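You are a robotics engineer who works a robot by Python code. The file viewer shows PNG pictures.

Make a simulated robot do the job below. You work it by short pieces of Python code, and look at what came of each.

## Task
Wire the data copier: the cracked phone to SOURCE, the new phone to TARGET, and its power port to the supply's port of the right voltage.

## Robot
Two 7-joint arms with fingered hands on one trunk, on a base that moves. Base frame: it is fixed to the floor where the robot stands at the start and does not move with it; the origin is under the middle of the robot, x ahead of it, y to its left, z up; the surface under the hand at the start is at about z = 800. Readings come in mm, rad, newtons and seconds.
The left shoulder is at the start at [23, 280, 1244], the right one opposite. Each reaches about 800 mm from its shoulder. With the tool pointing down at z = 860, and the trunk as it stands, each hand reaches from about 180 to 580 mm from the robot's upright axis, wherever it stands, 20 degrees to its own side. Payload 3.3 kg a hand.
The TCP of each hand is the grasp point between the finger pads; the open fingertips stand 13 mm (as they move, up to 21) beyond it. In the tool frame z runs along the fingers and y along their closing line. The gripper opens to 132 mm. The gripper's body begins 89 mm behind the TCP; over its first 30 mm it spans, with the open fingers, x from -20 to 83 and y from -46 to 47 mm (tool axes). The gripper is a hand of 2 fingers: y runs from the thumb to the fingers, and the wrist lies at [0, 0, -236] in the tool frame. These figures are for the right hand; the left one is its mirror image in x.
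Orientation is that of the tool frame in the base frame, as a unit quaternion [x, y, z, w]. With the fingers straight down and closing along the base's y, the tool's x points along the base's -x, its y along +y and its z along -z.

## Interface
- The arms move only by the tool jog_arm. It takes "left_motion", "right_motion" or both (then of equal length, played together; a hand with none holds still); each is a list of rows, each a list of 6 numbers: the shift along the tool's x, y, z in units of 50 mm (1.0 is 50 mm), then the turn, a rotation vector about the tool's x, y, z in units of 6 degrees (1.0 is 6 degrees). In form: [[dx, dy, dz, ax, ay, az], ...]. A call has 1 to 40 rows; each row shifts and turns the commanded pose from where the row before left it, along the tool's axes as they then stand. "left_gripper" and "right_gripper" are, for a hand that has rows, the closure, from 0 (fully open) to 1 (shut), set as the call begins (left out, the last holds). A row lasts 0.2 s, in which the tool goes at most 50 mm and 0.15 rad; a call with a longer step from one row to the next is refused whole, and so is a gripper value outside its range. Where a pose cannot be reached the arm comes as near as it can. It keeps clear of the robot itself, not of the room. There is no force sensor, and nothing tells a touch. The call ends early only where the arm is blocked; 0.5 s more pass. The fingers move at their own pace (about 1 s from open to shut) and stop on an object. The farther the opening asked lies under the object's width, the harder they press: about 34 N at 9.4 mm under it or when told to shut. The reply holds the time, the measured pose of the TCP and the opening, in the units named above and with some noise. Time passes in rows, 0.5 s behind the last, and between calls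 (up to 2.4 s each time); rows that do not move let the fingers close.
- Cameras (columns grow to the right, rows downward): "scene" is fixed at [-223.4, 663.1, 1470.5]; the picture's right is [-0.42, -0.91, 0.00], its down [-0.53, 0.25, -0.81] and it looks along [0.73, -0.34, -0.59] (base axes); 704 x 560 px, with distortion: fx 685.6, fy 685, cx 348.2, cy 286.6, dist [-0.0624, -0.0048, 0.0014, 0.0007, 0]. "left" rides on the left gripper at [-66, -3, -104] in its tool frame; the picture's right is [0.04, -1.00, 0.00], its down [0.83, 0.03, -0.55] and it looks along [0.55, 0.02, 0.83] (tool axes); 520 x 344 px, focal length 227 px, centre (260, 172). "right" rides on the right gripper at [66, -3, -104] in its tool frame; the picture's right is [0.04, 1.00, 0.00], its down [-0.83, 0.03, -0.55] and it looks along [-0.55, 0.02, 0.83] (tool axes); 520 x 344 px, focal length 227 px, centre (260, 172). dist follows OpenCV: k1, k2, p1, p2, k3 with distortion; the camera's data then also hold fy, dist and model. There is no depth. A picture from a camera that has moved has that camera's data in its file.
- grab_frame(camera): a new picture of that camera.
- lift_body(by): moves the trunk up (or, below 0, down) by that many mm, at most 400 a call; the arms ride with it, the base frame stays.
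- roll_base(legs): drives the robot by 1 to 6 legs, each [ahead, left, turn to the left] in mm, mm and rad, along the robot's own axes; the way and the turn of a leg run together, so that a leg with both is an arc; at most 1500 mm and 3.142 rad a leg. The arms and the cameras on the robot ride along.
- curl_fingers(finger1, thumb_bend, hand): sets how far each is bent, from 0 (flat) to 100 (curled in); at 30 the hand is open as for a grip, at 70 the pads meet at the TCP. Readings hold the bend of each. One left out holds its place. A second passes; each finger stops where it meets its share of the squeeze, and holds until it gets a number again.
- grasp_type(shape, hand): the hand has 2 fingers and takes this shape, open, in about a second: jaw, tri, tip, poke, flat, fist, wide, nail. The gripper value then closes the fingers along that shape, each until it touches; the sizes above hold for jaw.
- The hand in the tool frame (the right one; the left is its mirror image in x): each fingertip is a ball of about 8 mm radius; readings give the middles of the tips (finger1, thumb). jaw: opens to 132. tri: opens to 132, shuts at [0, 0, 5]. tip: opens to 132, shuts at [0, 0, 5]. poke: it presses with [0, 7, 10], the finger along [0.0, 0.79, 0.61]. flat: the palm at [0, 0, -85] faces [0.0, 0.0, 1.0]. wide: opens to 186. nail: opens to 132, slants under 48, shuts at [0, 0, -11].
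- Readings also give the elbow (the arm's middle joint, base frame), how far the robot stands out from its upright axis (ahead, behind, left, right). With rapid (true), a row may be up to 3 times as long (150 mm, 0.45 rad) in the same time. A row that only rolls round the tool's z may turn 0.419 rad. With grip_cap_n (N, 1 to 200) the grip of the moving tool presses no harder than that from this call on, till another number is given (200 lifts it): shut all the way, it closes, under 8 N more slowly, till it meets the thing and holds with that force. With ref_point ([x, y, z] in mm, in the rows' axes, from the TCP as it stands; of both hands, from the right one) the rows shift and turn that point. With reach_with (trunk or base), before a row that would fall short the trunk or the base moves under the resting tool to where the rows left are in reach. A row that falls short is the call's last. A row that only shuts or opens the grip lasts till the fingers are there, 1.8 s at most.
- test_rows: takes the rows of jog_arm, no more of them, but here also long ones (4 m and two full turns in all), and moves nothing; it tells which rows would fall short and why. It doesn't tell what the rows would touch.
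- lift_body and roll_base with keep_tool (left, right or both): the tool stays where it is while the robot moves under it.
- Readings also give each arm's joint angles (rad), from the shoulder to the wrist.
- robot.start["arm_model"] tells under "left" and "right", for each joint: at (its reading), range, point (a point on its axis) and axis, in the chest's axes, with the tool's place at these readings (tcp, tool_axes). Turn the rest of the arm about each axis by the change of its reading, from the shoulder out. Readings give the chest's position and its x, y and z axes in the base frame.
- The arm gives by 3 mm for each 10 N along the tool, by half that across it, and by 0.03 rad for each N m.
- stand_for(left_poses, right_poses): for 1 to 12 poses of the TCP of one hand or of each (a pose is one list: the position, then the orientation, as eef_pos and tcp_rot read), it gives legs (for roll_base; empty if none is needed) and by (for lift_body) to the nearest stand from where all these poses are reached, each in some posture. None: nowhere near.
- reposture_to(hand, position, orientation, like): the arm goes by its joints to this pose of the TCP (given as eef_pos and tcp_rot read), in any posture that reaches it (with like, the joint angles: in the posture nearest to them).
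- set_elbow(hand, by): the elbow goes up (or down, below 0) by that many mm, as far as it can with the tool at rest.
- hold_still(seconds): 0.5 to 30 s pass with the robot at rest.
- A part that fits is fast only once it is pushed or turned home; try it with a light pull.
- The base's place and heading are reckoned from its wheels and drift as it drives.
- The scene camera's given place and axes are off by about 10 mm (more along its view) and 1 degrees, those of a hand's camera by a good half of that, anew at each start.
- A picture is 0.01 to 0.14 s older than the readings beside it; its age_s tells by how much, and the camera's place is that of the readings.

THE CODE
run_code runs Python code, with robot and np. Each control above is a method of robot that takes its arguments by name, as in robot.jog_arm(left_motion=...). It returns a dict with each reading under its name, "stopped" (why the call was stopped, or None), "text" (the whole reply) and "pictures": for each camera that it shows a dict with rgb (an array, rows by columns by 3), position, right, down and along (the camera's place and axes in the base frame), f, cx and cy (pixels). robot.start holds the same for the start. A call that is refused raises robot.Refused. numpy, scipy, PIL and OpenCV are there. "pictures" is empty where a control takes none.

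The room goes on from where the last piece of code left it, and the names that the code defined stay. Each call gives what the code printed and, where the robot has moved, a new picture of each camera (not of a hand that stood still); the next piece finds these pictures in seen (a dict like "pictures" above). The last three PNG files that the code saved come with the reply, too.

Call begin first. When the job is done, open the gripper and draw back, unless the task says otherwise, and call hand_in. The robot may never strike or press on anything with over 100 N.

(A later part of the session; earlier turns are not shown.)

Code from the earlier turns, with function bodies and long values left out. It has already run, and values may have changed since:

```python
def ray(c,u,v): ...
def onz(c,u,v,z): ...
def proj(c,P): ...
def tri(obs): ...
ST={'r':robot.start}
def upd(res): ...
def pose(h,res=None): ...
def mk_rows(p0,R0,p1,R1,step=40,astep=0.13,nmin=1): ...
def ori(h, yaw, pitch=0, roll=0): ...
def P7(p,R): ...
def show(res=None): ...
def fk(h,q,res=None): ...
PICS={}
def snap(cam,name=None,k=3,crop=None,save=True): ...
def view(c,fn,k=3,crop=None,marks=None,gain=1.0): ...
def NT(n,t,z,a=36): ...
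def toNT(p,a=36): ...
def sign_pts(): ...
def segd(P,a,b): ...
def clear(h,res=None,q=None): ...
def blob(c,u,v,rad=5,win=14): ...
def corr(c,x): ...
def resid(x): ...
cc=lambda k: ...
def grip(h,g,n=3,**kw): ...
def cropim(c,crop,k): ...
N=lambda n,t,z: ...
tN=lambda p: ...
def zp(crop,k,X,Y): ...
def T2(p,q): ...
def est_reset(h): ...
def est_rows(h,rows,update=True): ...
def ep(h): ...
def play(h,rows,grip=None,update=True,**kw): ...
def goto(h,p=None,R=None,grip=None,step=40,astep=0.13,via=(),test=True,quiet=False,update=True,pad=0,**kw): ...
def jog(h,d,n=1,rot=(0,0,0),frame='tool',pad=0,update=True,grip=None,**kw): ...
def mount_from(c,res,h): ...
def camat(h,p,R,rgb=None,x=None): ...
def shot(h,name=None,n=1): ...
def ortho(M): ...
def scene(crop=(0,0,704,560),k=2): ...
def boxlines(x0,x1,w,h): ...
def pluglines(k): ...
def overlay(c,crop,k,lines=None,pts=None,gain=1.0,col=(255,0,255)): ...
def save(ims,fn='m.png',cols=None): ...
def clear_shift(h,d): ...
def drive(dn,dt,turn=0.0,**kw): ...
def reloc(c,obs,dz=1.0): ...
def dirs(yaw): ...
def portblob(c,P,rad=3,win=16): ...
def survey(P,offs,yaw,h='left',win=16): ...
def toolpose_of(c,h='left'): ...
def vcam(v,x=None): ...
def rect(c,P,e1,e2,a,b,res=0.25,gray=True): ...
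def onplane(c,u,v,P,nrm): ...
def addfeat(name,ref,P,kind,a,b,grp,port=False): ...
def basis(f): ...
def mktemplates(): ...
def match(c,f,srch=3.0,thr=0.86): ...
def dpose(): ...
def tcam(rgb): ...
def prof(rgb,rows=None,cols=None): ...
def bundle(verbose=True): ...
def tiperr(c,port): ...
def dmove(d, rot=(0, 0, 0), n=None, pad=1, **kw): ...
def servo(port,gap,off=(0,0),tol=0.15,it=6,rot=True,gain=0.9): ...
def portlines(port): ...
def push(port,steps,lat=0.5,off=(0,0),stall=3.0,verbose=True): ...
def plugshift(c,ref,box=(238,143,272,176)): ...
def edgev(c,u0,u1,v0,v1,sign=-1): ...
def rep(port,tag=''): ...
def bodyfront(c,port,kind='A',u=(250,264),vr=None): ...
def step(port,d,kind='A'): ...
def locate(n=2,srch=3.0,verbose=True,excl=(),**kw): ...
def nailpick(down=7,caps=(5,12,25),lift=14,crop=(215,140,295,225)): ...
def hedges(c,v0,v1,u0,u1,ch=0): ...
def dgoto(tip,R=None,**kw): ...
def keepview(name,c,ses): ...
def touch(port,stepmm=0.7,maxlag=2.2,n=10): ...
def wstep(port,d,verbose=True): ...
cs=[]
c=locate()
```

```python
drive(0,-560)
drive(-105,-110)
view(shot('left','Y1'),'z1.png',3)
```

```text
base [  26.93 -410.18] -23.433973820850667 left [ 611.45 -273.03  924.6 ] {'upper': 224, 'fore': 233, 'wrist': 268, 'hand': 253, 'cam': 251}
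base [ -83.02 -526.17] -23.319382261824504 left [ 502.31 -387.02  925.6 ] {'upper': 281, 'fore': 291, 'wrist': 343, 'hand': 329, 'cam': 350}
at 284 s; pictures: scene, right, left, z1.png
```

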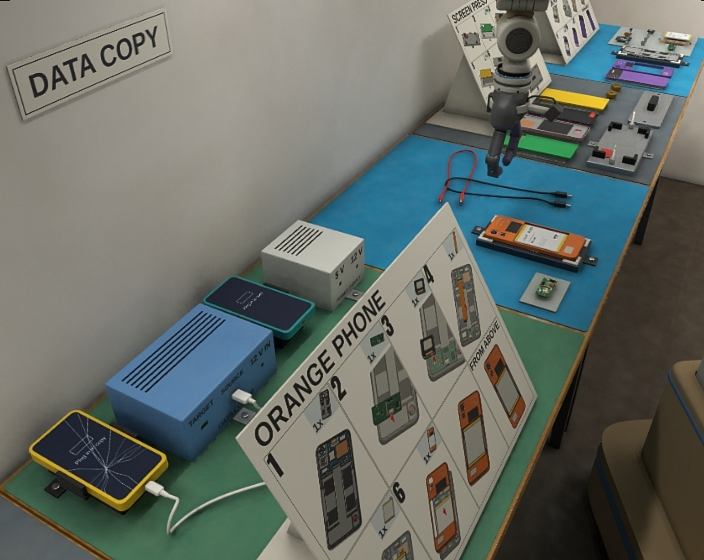

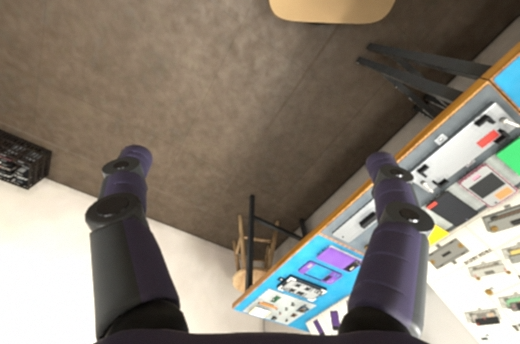

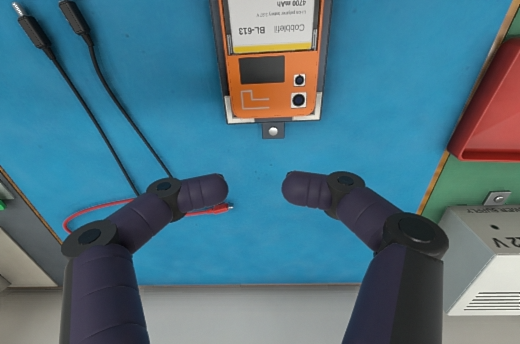

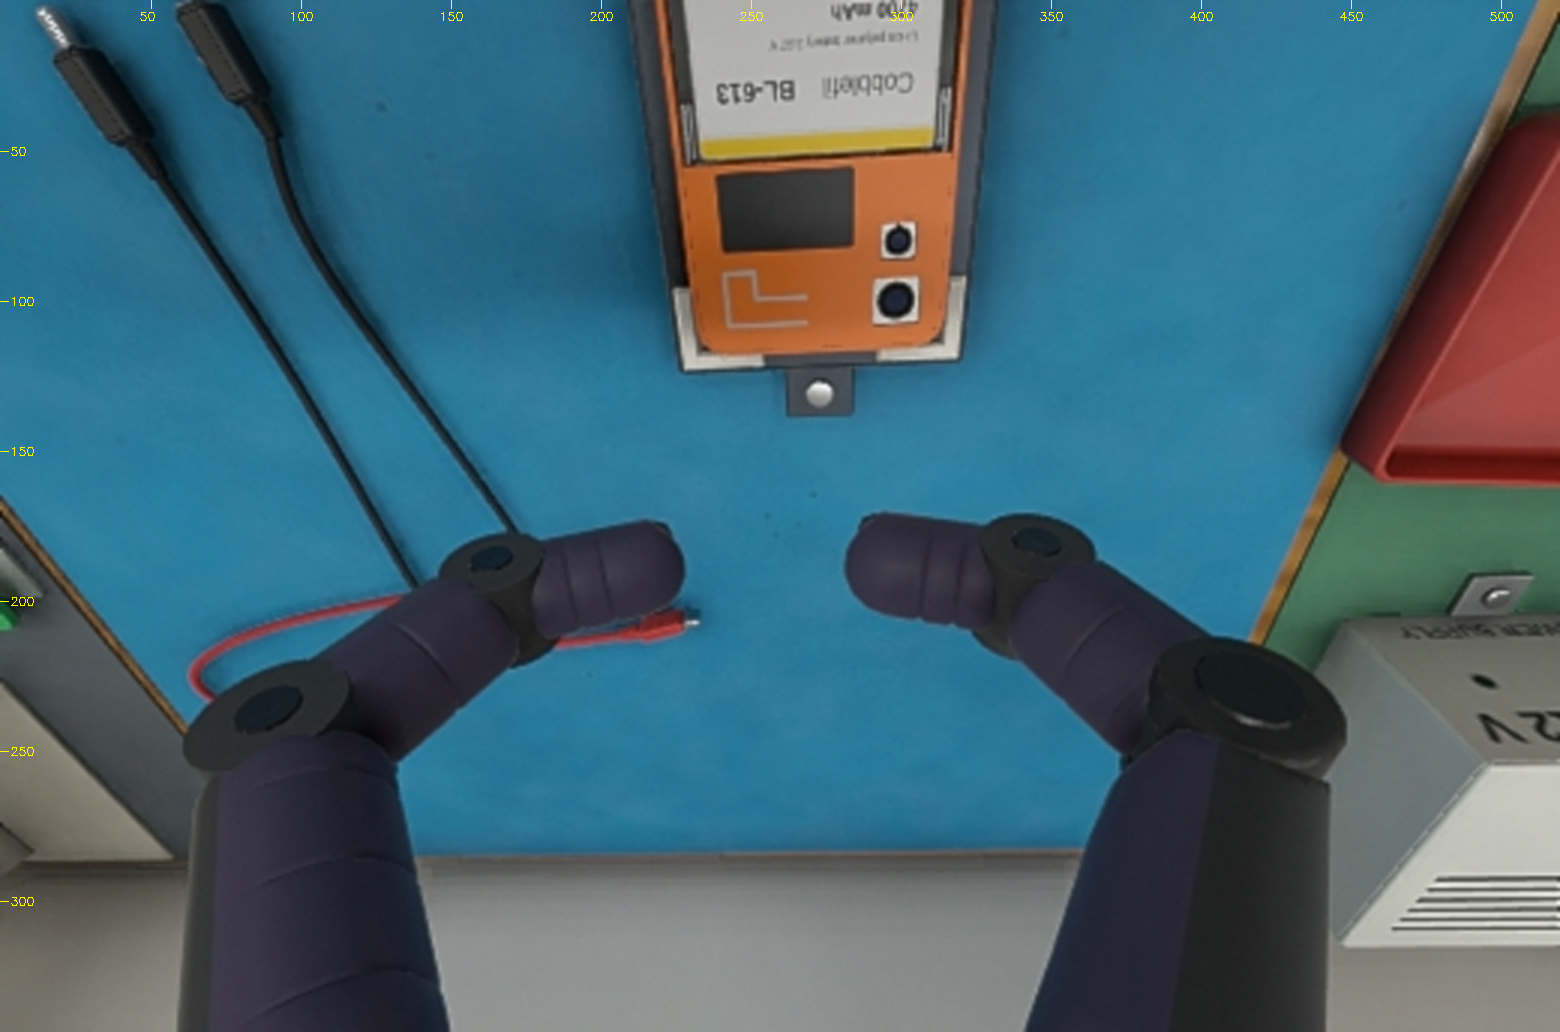

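```python
upd(robot.grasp_type(shape='jaw',hand='left'));grip('left',0.7,3,grip_cap_n=10)
goto('left',N(600,-455,850),ori('left',143),via=[(N(570,-450,880),ori('left',90))],step=20)
c=shot('left','Y2',2);save([overlay(c,(150,70,370,230),7)])
```

```text
grip 0.7 open 39.8 [[0.0, 27.6, 4.7], [-0.2, -28.7, 5.2]] [59.0, 58.0]
left NT [ 602.54 -454.23  849.48] innov [ 1.89  2.43 -0.6 ] [0.15 0.07 0.02] q [0.712, 1.204, -0.902, 0.984, -1.283, -0.145, 2.566] elb [561.2, -22.0, 1216.8] open 39.9
at 291 s; pictures: scene, left, m.png
```

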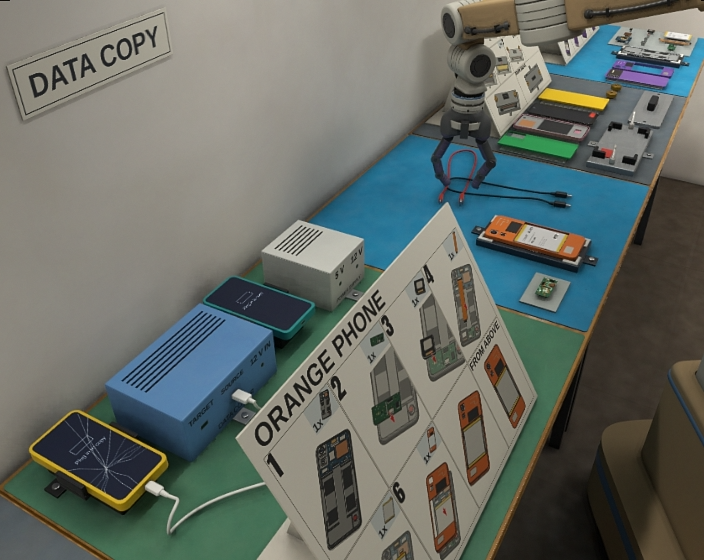

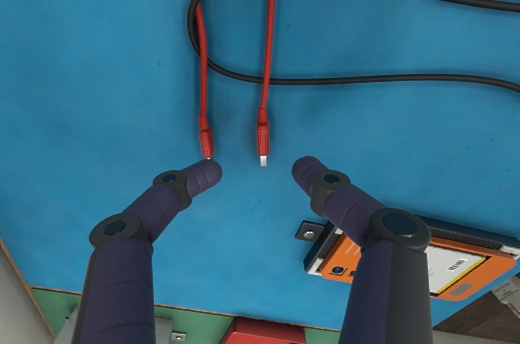

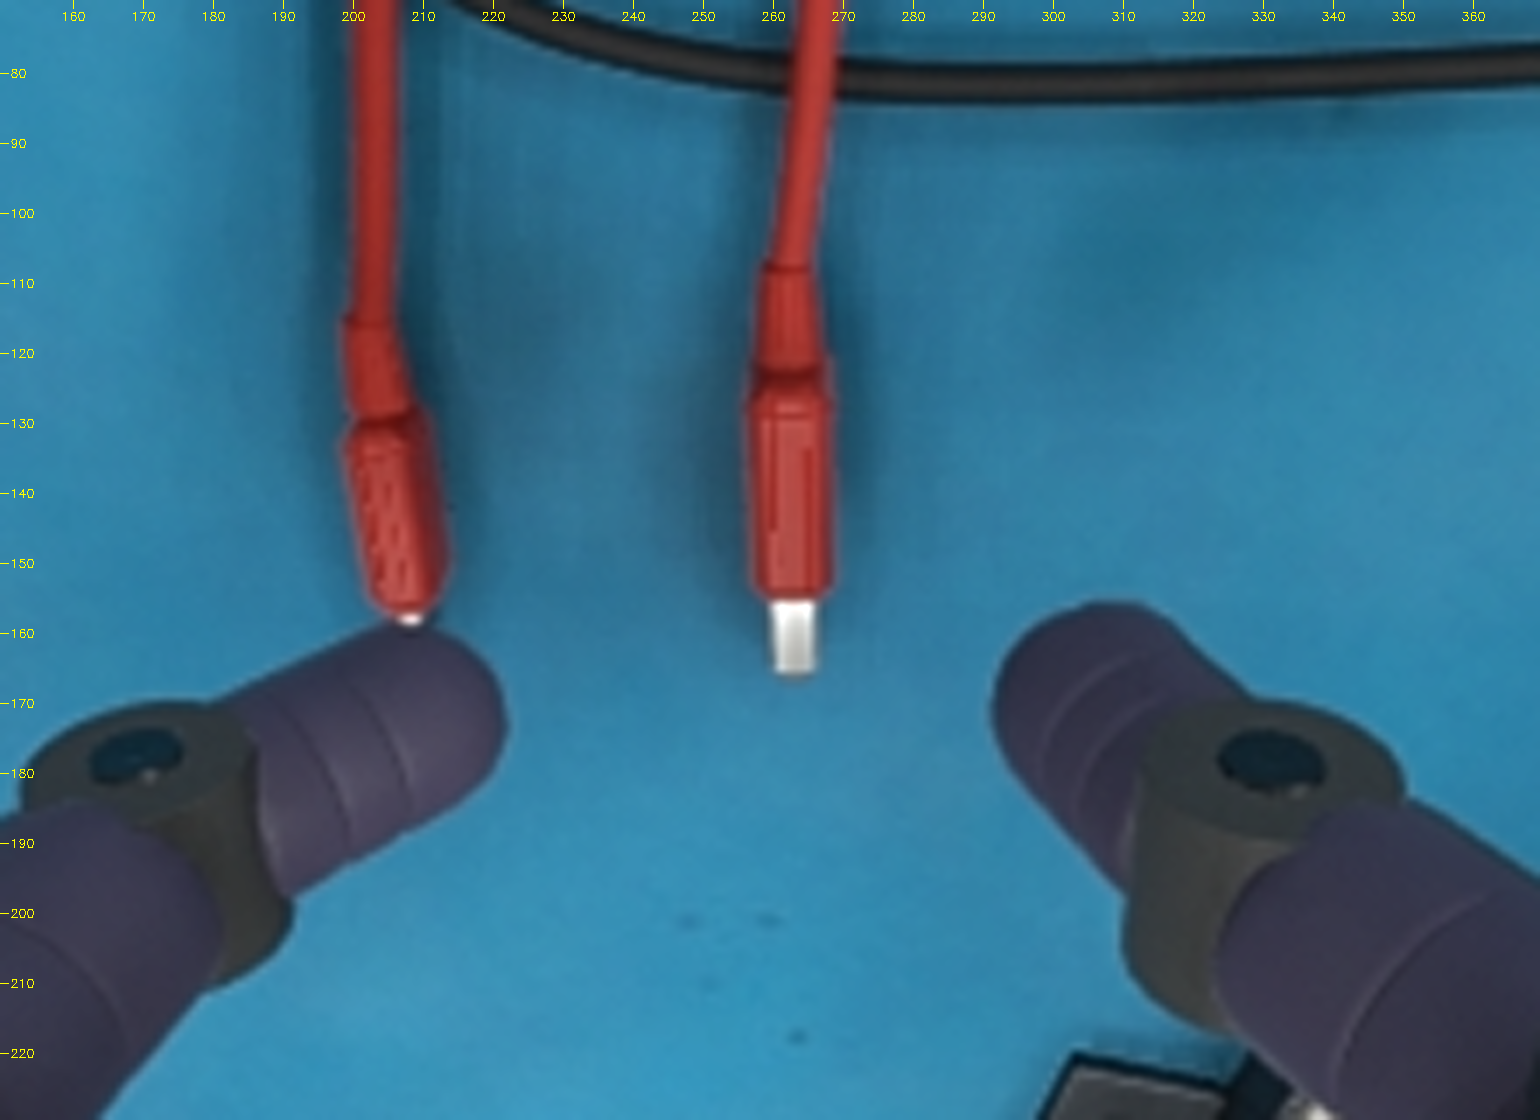

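```python
ZT=800.3
c=PICS['Y2'];f_=onz(c,262.6,154.5,ZT+16);r_=onz(c,262.2,127,ZT+16);mid=(f_+r_)/2;yaw=np.degrees(np.arctan2(*(f_-r_)[1::-1]));print(tN(mid),yaw)
Rg=ori('left',yaw);tgt=mid+Rg.apply([0,-12.5,0])
goto('left',[tgt[0],tgt[1],818],Rg,via=[([tgt[0],tgt[1],838],Rg)],step=8)
CRb=(170,120,330,230);T=[overlay(shot('left'),CRb,4.5)]
jog('left',[0,-11,0],5);T.append(overlay(shot('left'),CRb,4.5))
jog('left',[0,-9,-2.5],5,pad=5);T.append(overlay(shot('left'),CRb,4.5))
jog('left',[0,4,-20],5,pad=3);c=shot('left','Y3');T.append(overlay(c,CRb,4.5));save(T,cols=2)
```

```text
[ 600.03 -460.3   816.3 ] 142.05511858599618
left NT [ 587.83 -464.22  818.15] innov [-0.01 -0.81  0.3 ] [-0.04 -0.11  0.24] q [0.644, 1.155, -0.908, 0.991, -1.197, -0.157, 2.574] elb [560.5, -28.7, 1201.2] open 39.9
at 297 s; pictures: scene, left, m.png
```

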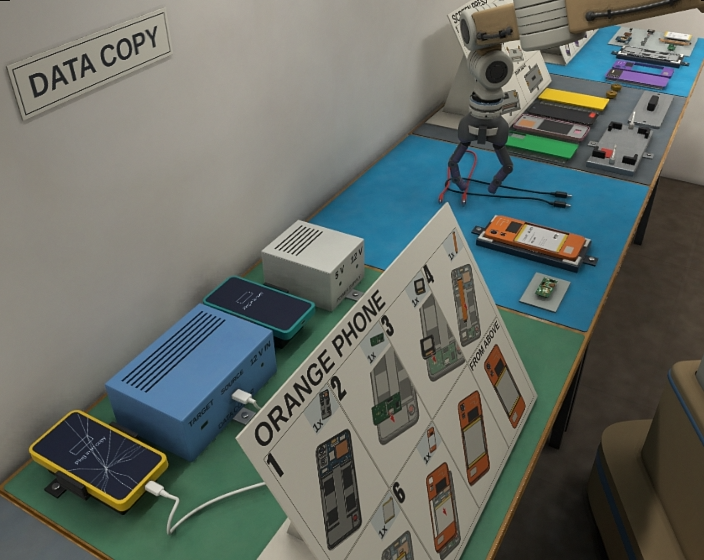

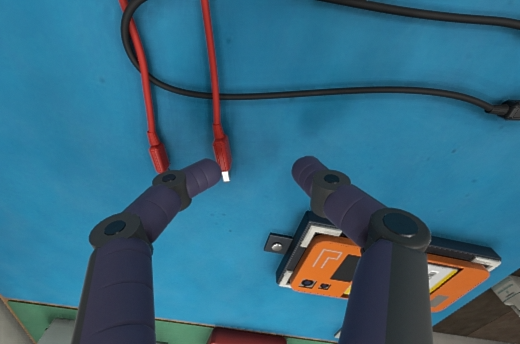

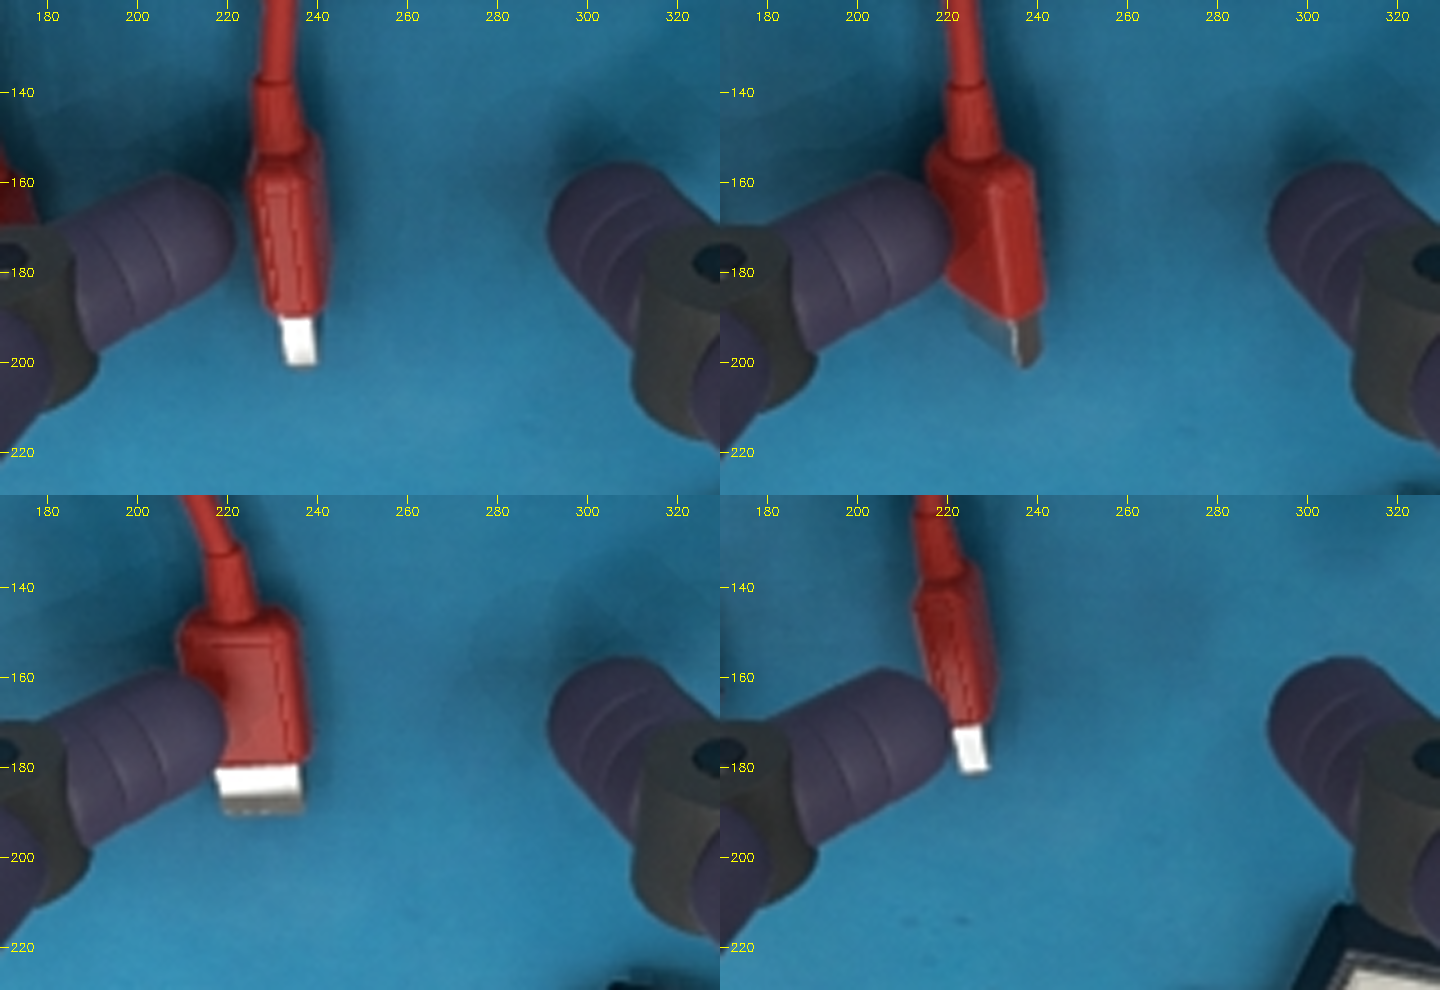

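```python
goto('left',N(540,-470,900),ori('left',-35),via=[(N(560,-470,880),ori('left',60))],step=20)
drive(110,100)
goto('left',N(638,-440,845),ori('left',-35),step=20,grip=0.76)
c=shot('left','Y4',2);save([overlay(c,(150,70,370,230),7)])
```

```text
left NT [ 540.49 -469.62  900.09] innov [0.19 0.64 0.1 ] [-0.12  0.4  -0.17] q [0.805, 1.412, -1.072, 1.564, -1.306, -0.105, -0.096] elb [537.1, 9.5, 1265.8] open 40.2
base [  31.02 -423.61] -23.72045271841608 left [ 650.99 -368.78  899.  ] {'upper': 214, 'fore': 224, 'wrist': 363, 'hand': 355, 'cam': 315}
left NT [ 637.64 -439.73  845.  ] innov [-0.75  0.03 -0.  ] [ 0.07 -0.14  0.09] q [0.831, 1.138, -1.105, 1.367, -1.283, -0.239, -0.079] elb [605.9, 107.8, 1215.5] open 32.3
at 306 s; pictures: scene, right, left, m.png
```

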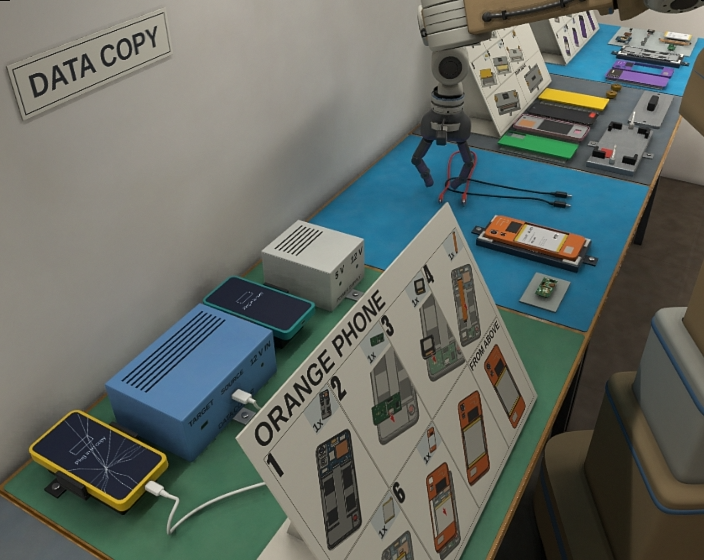

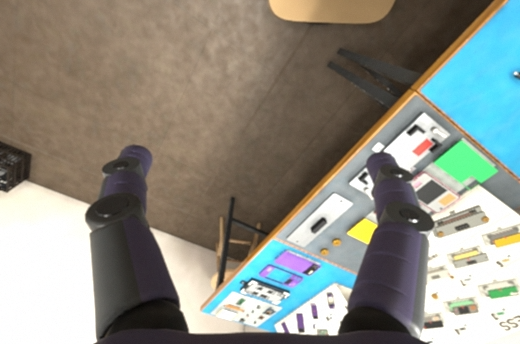

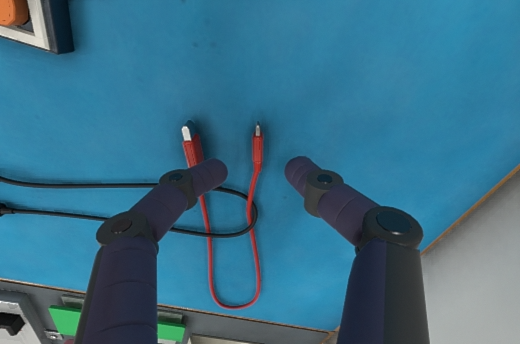

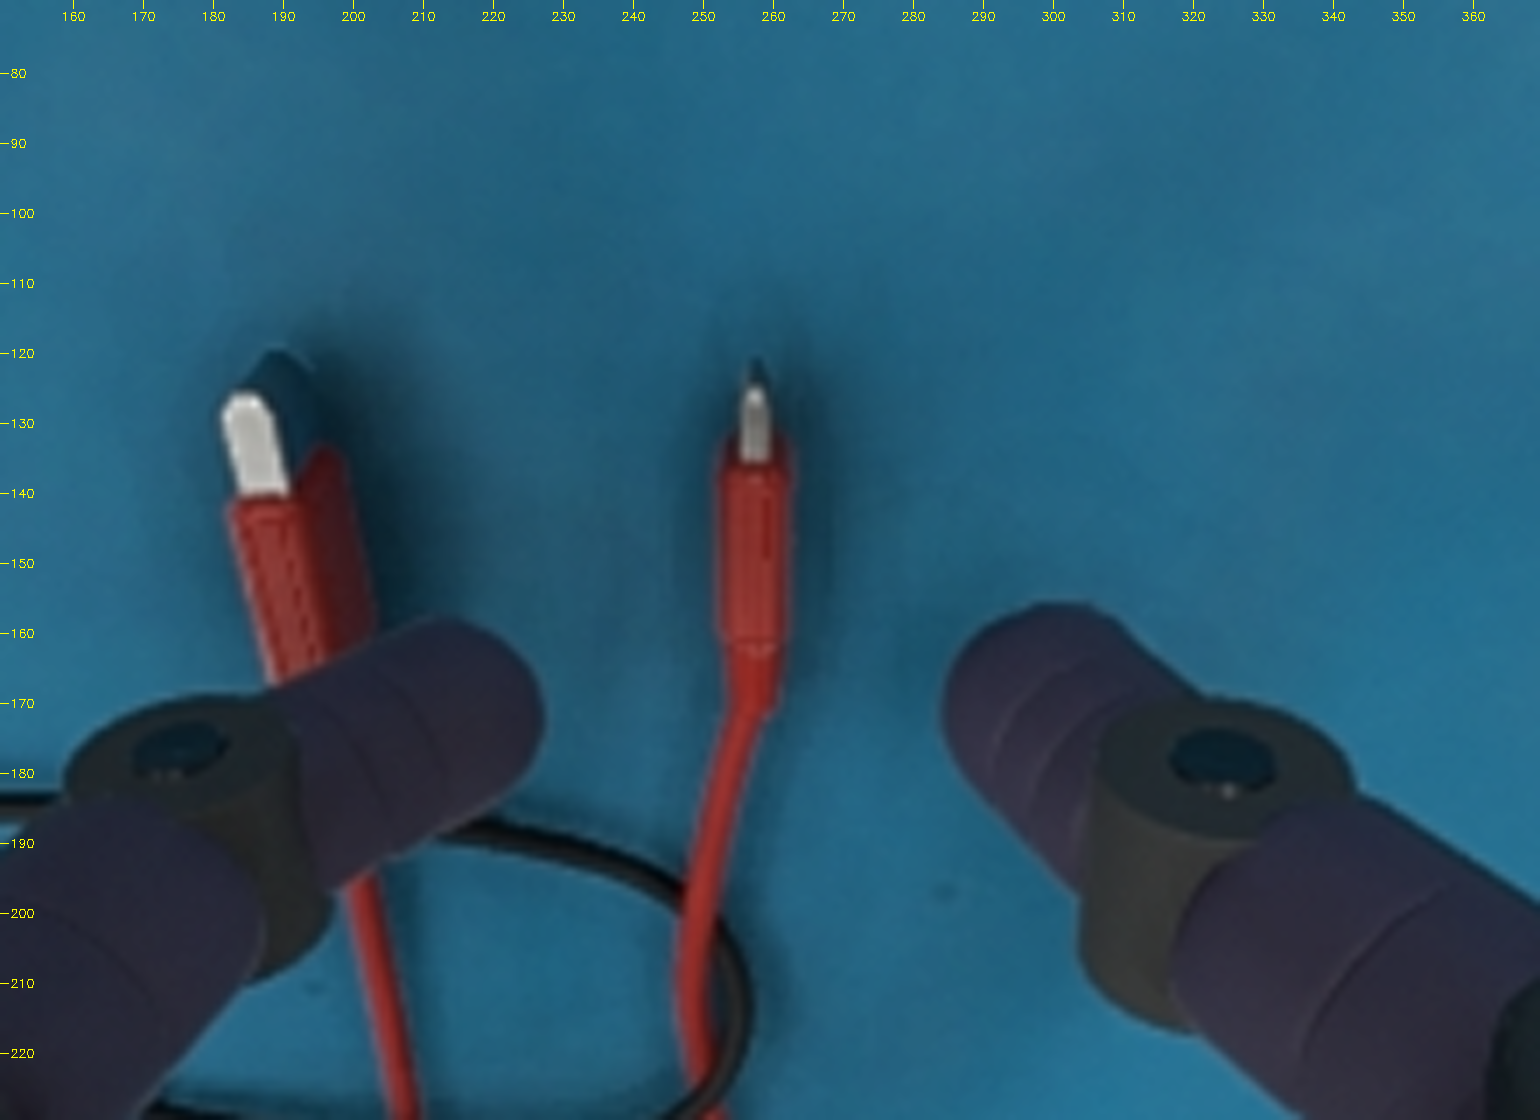

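```python
c=PICS['Y4'];f_=onz(c,257.3,137,ZT+12);r_=onz(c,257.3,162,ZT+12);mid=(f_+r_)/2;print(tN(mid))
goto('left',[mid[0],mid[1],813.5],None,step=8)
grip('left',1.0,5,grip_cap_n=18);jog('left',[0,0,-15],3);print(ST['r']['left_opening'])
T=[]
for tgt in [N(635,-340,835),N(625,-250,850)]:
    goto('left',tgt,None,step=12);T.append(scene((330,100,600,300),2.8))
save(T);view(shot('left'),'z1.png',3)
```

```text
[ 638.65 -440.47  812.3 ]
left NT [ 638.48 -440.33  813.62] innov [-0.56  0.04  0.3 ] [-0.04  0.08  0.04] q [0.789, 1.082, -1.131, 1.255, -1.194, -0.237, -0.154] elb [610.1, 96.9, 1199.8] open 32.2
grip 1.0 open 5.5 [[0.3, 12.4, 3.8], [0.1, -6.1, 3.7]] [68.0, 72.0]
5.5
left NT [ 635.63 -339.57  834.68] innov [ 0.58  1.55 -0.7 ] [ 0.04 -0.07  0.02] q [0.576, 1.414, -1.121, 1.553, -1.019, -0.126, -0.131] elb [558.0, 160.9, 1251.6] open 5.5
left NT [ 624.23 -250.96  850.05] innov [-0.15 -2.53  0.1 ] [ 0.03 -0.05  0.01] q [0.396, 1.677, -1.255, 1.703, -0.7, -0.005, -0.157] elb [523.8, 188.0, 1312.1] open 5.5
at 315 s; pictures: scene, left, m.png, z1.png
```

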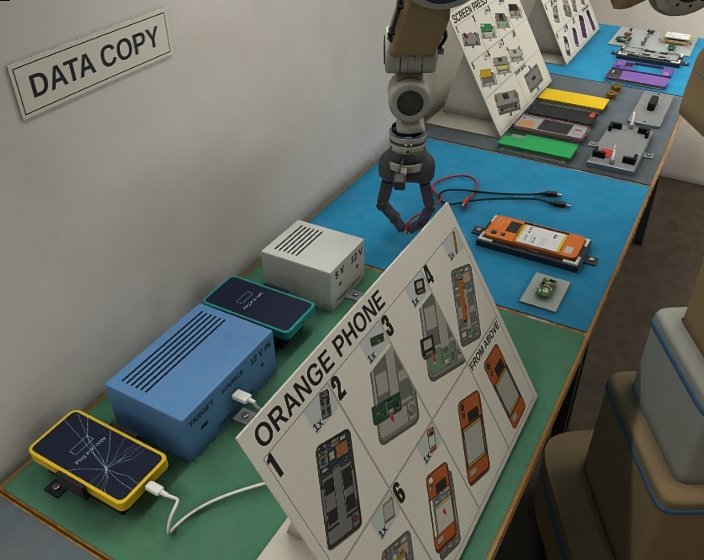

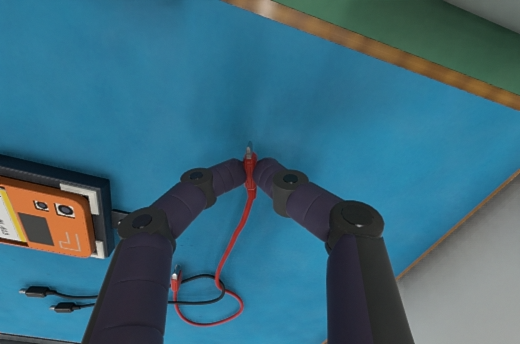

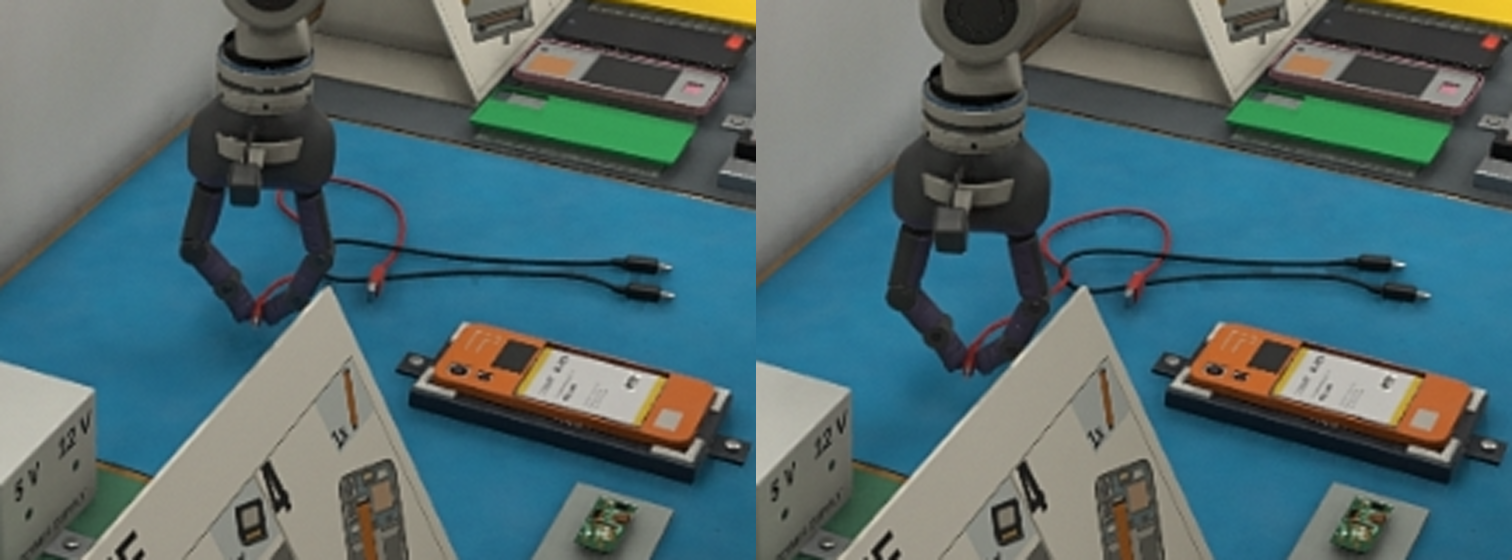

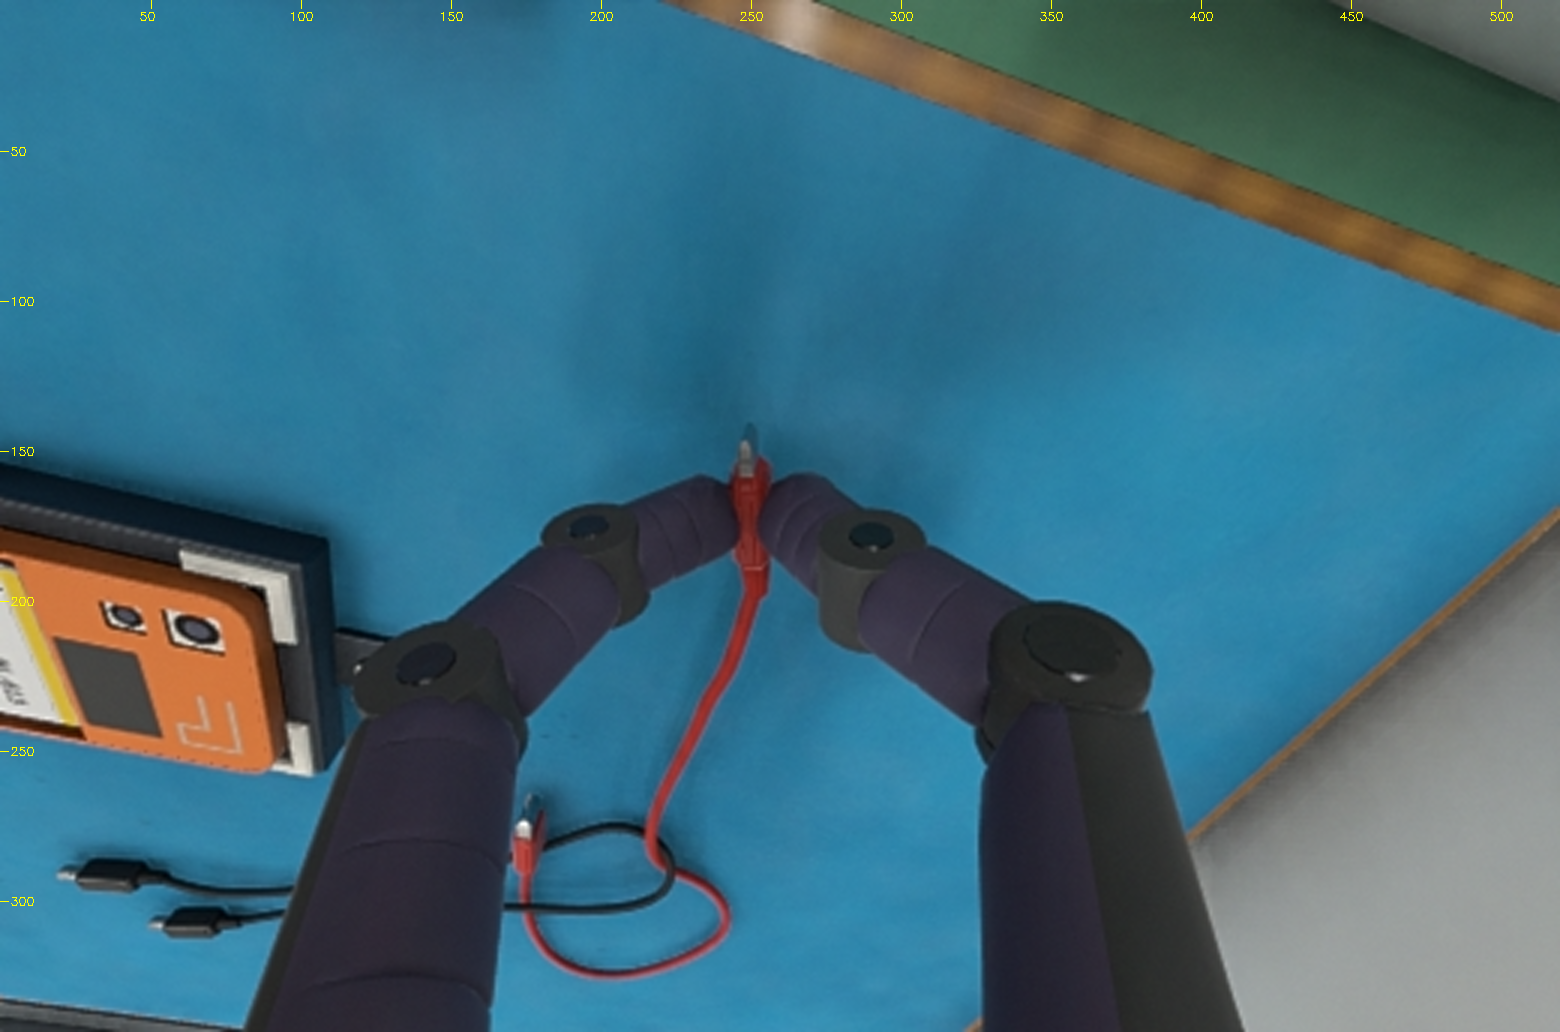

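```python
goto('left',N(605,-250,900),ori('left',-50),step=12)
T=[]
for i in range(2):
    drive(0,95);T.append(scene((330,100,600,300),2.8))
save(T);view(shot('left'),'z1.png',3)
```

```text
left NT [ 605.69 -250.47  900.51] innov [1.97 0.03 1.2 ] [-0.37  0.3   0.05] q [0.408, 1.84, -1.208, 1.902, -0.747, 0.012, -0.342] elb [508.6, 189.2, 1354.4] open 5.5
base [  31.52 -326.68] -23.262086482311425 left [ 605.99 -153.38  901.5 ] {'upper': 206, 'fore': 179, 'wrist': 166, 'hand': 153, 'cam': 142}
base [  30.2  -231.64] -23.319382261824504 left [607.97 -59.21 899.7 ] {'upper': 192, 'fore': 144, 'wrist': 120, 'hand': 103, 'cam': 126}
at 321 s; pictures: scene, right, left, m.png, z1.png
```

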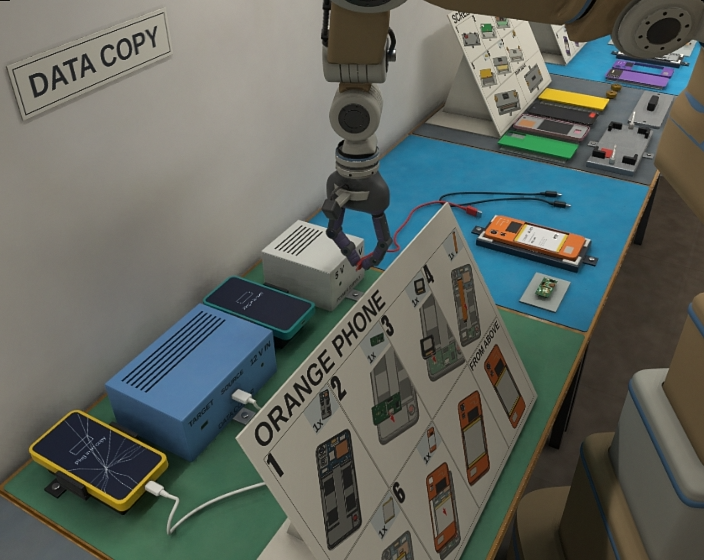

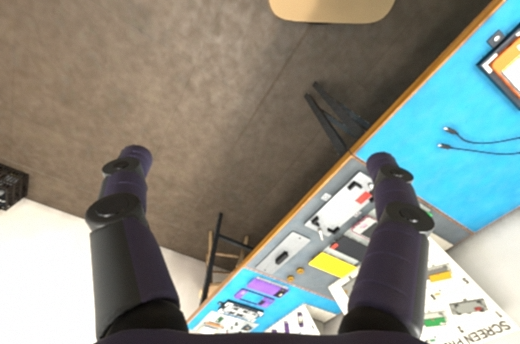

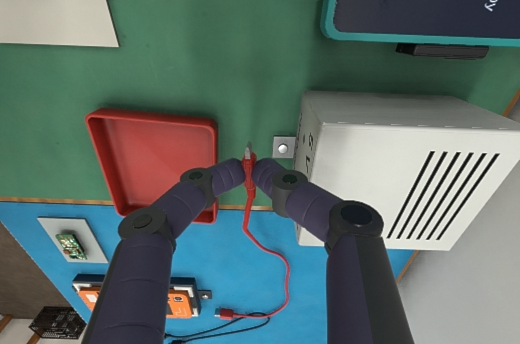

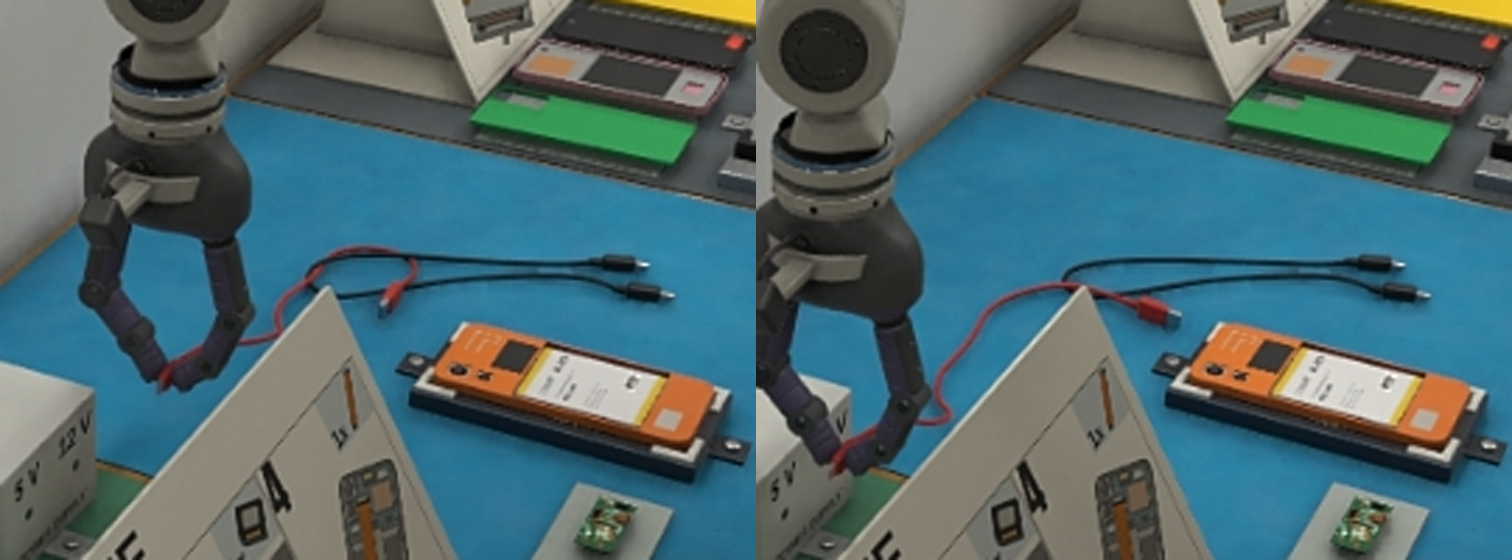

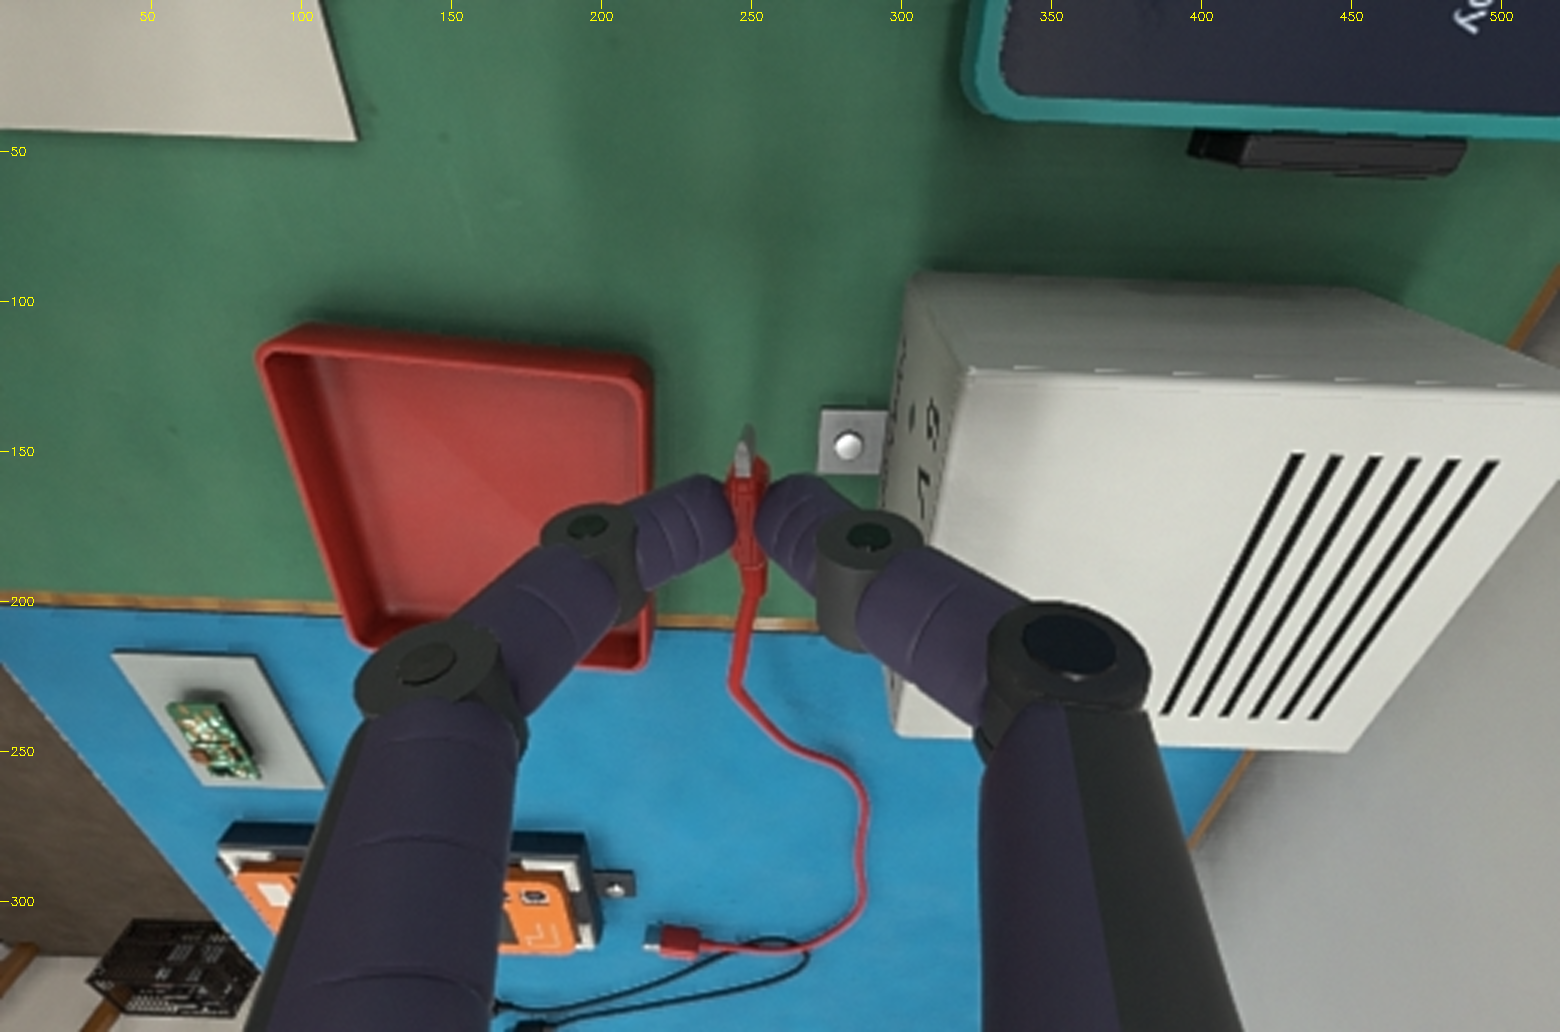

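```python
res=upd(robot.lift_body(by=165));est_reset('left');est_reset('right');print(tN(ep('left')[0]),res['chest position'])
T=[scene((300,0,560,300),2)]
drive(0,-170);T.append(scene((300,0,560,300),2))
goto('left',N(660,-260,1180),ori('left',-50),step=15);T.append(scene((300,0,560,300),2))
save(T);view(shot('left'),'z1.png',3)
```

```text
[ 607.    -58.15 1064.6 ] [164.7, -171.8, 1466.3]
base [  33.52 -404.67] -23.262086482311425 left [ 606.95 -229.9  1065.1 ] {'upper': 396, 'fore': 338, 'wrist': 303, 'hand': 226, 'cam': 202}
left NT [ 659.38 -260.77 1179.6 ] innov [-0.09 -1.49 -0.6 ] [ 0.15  0.06 -0.05] q [0.171, 2.018, -0.679, 1.812, -1.0, 0.314, -0.323] elb [498.4, 183.3, 1579.5] open 4.9
at 330 s; pictures: scene, right, left, m.png, z1.png
```

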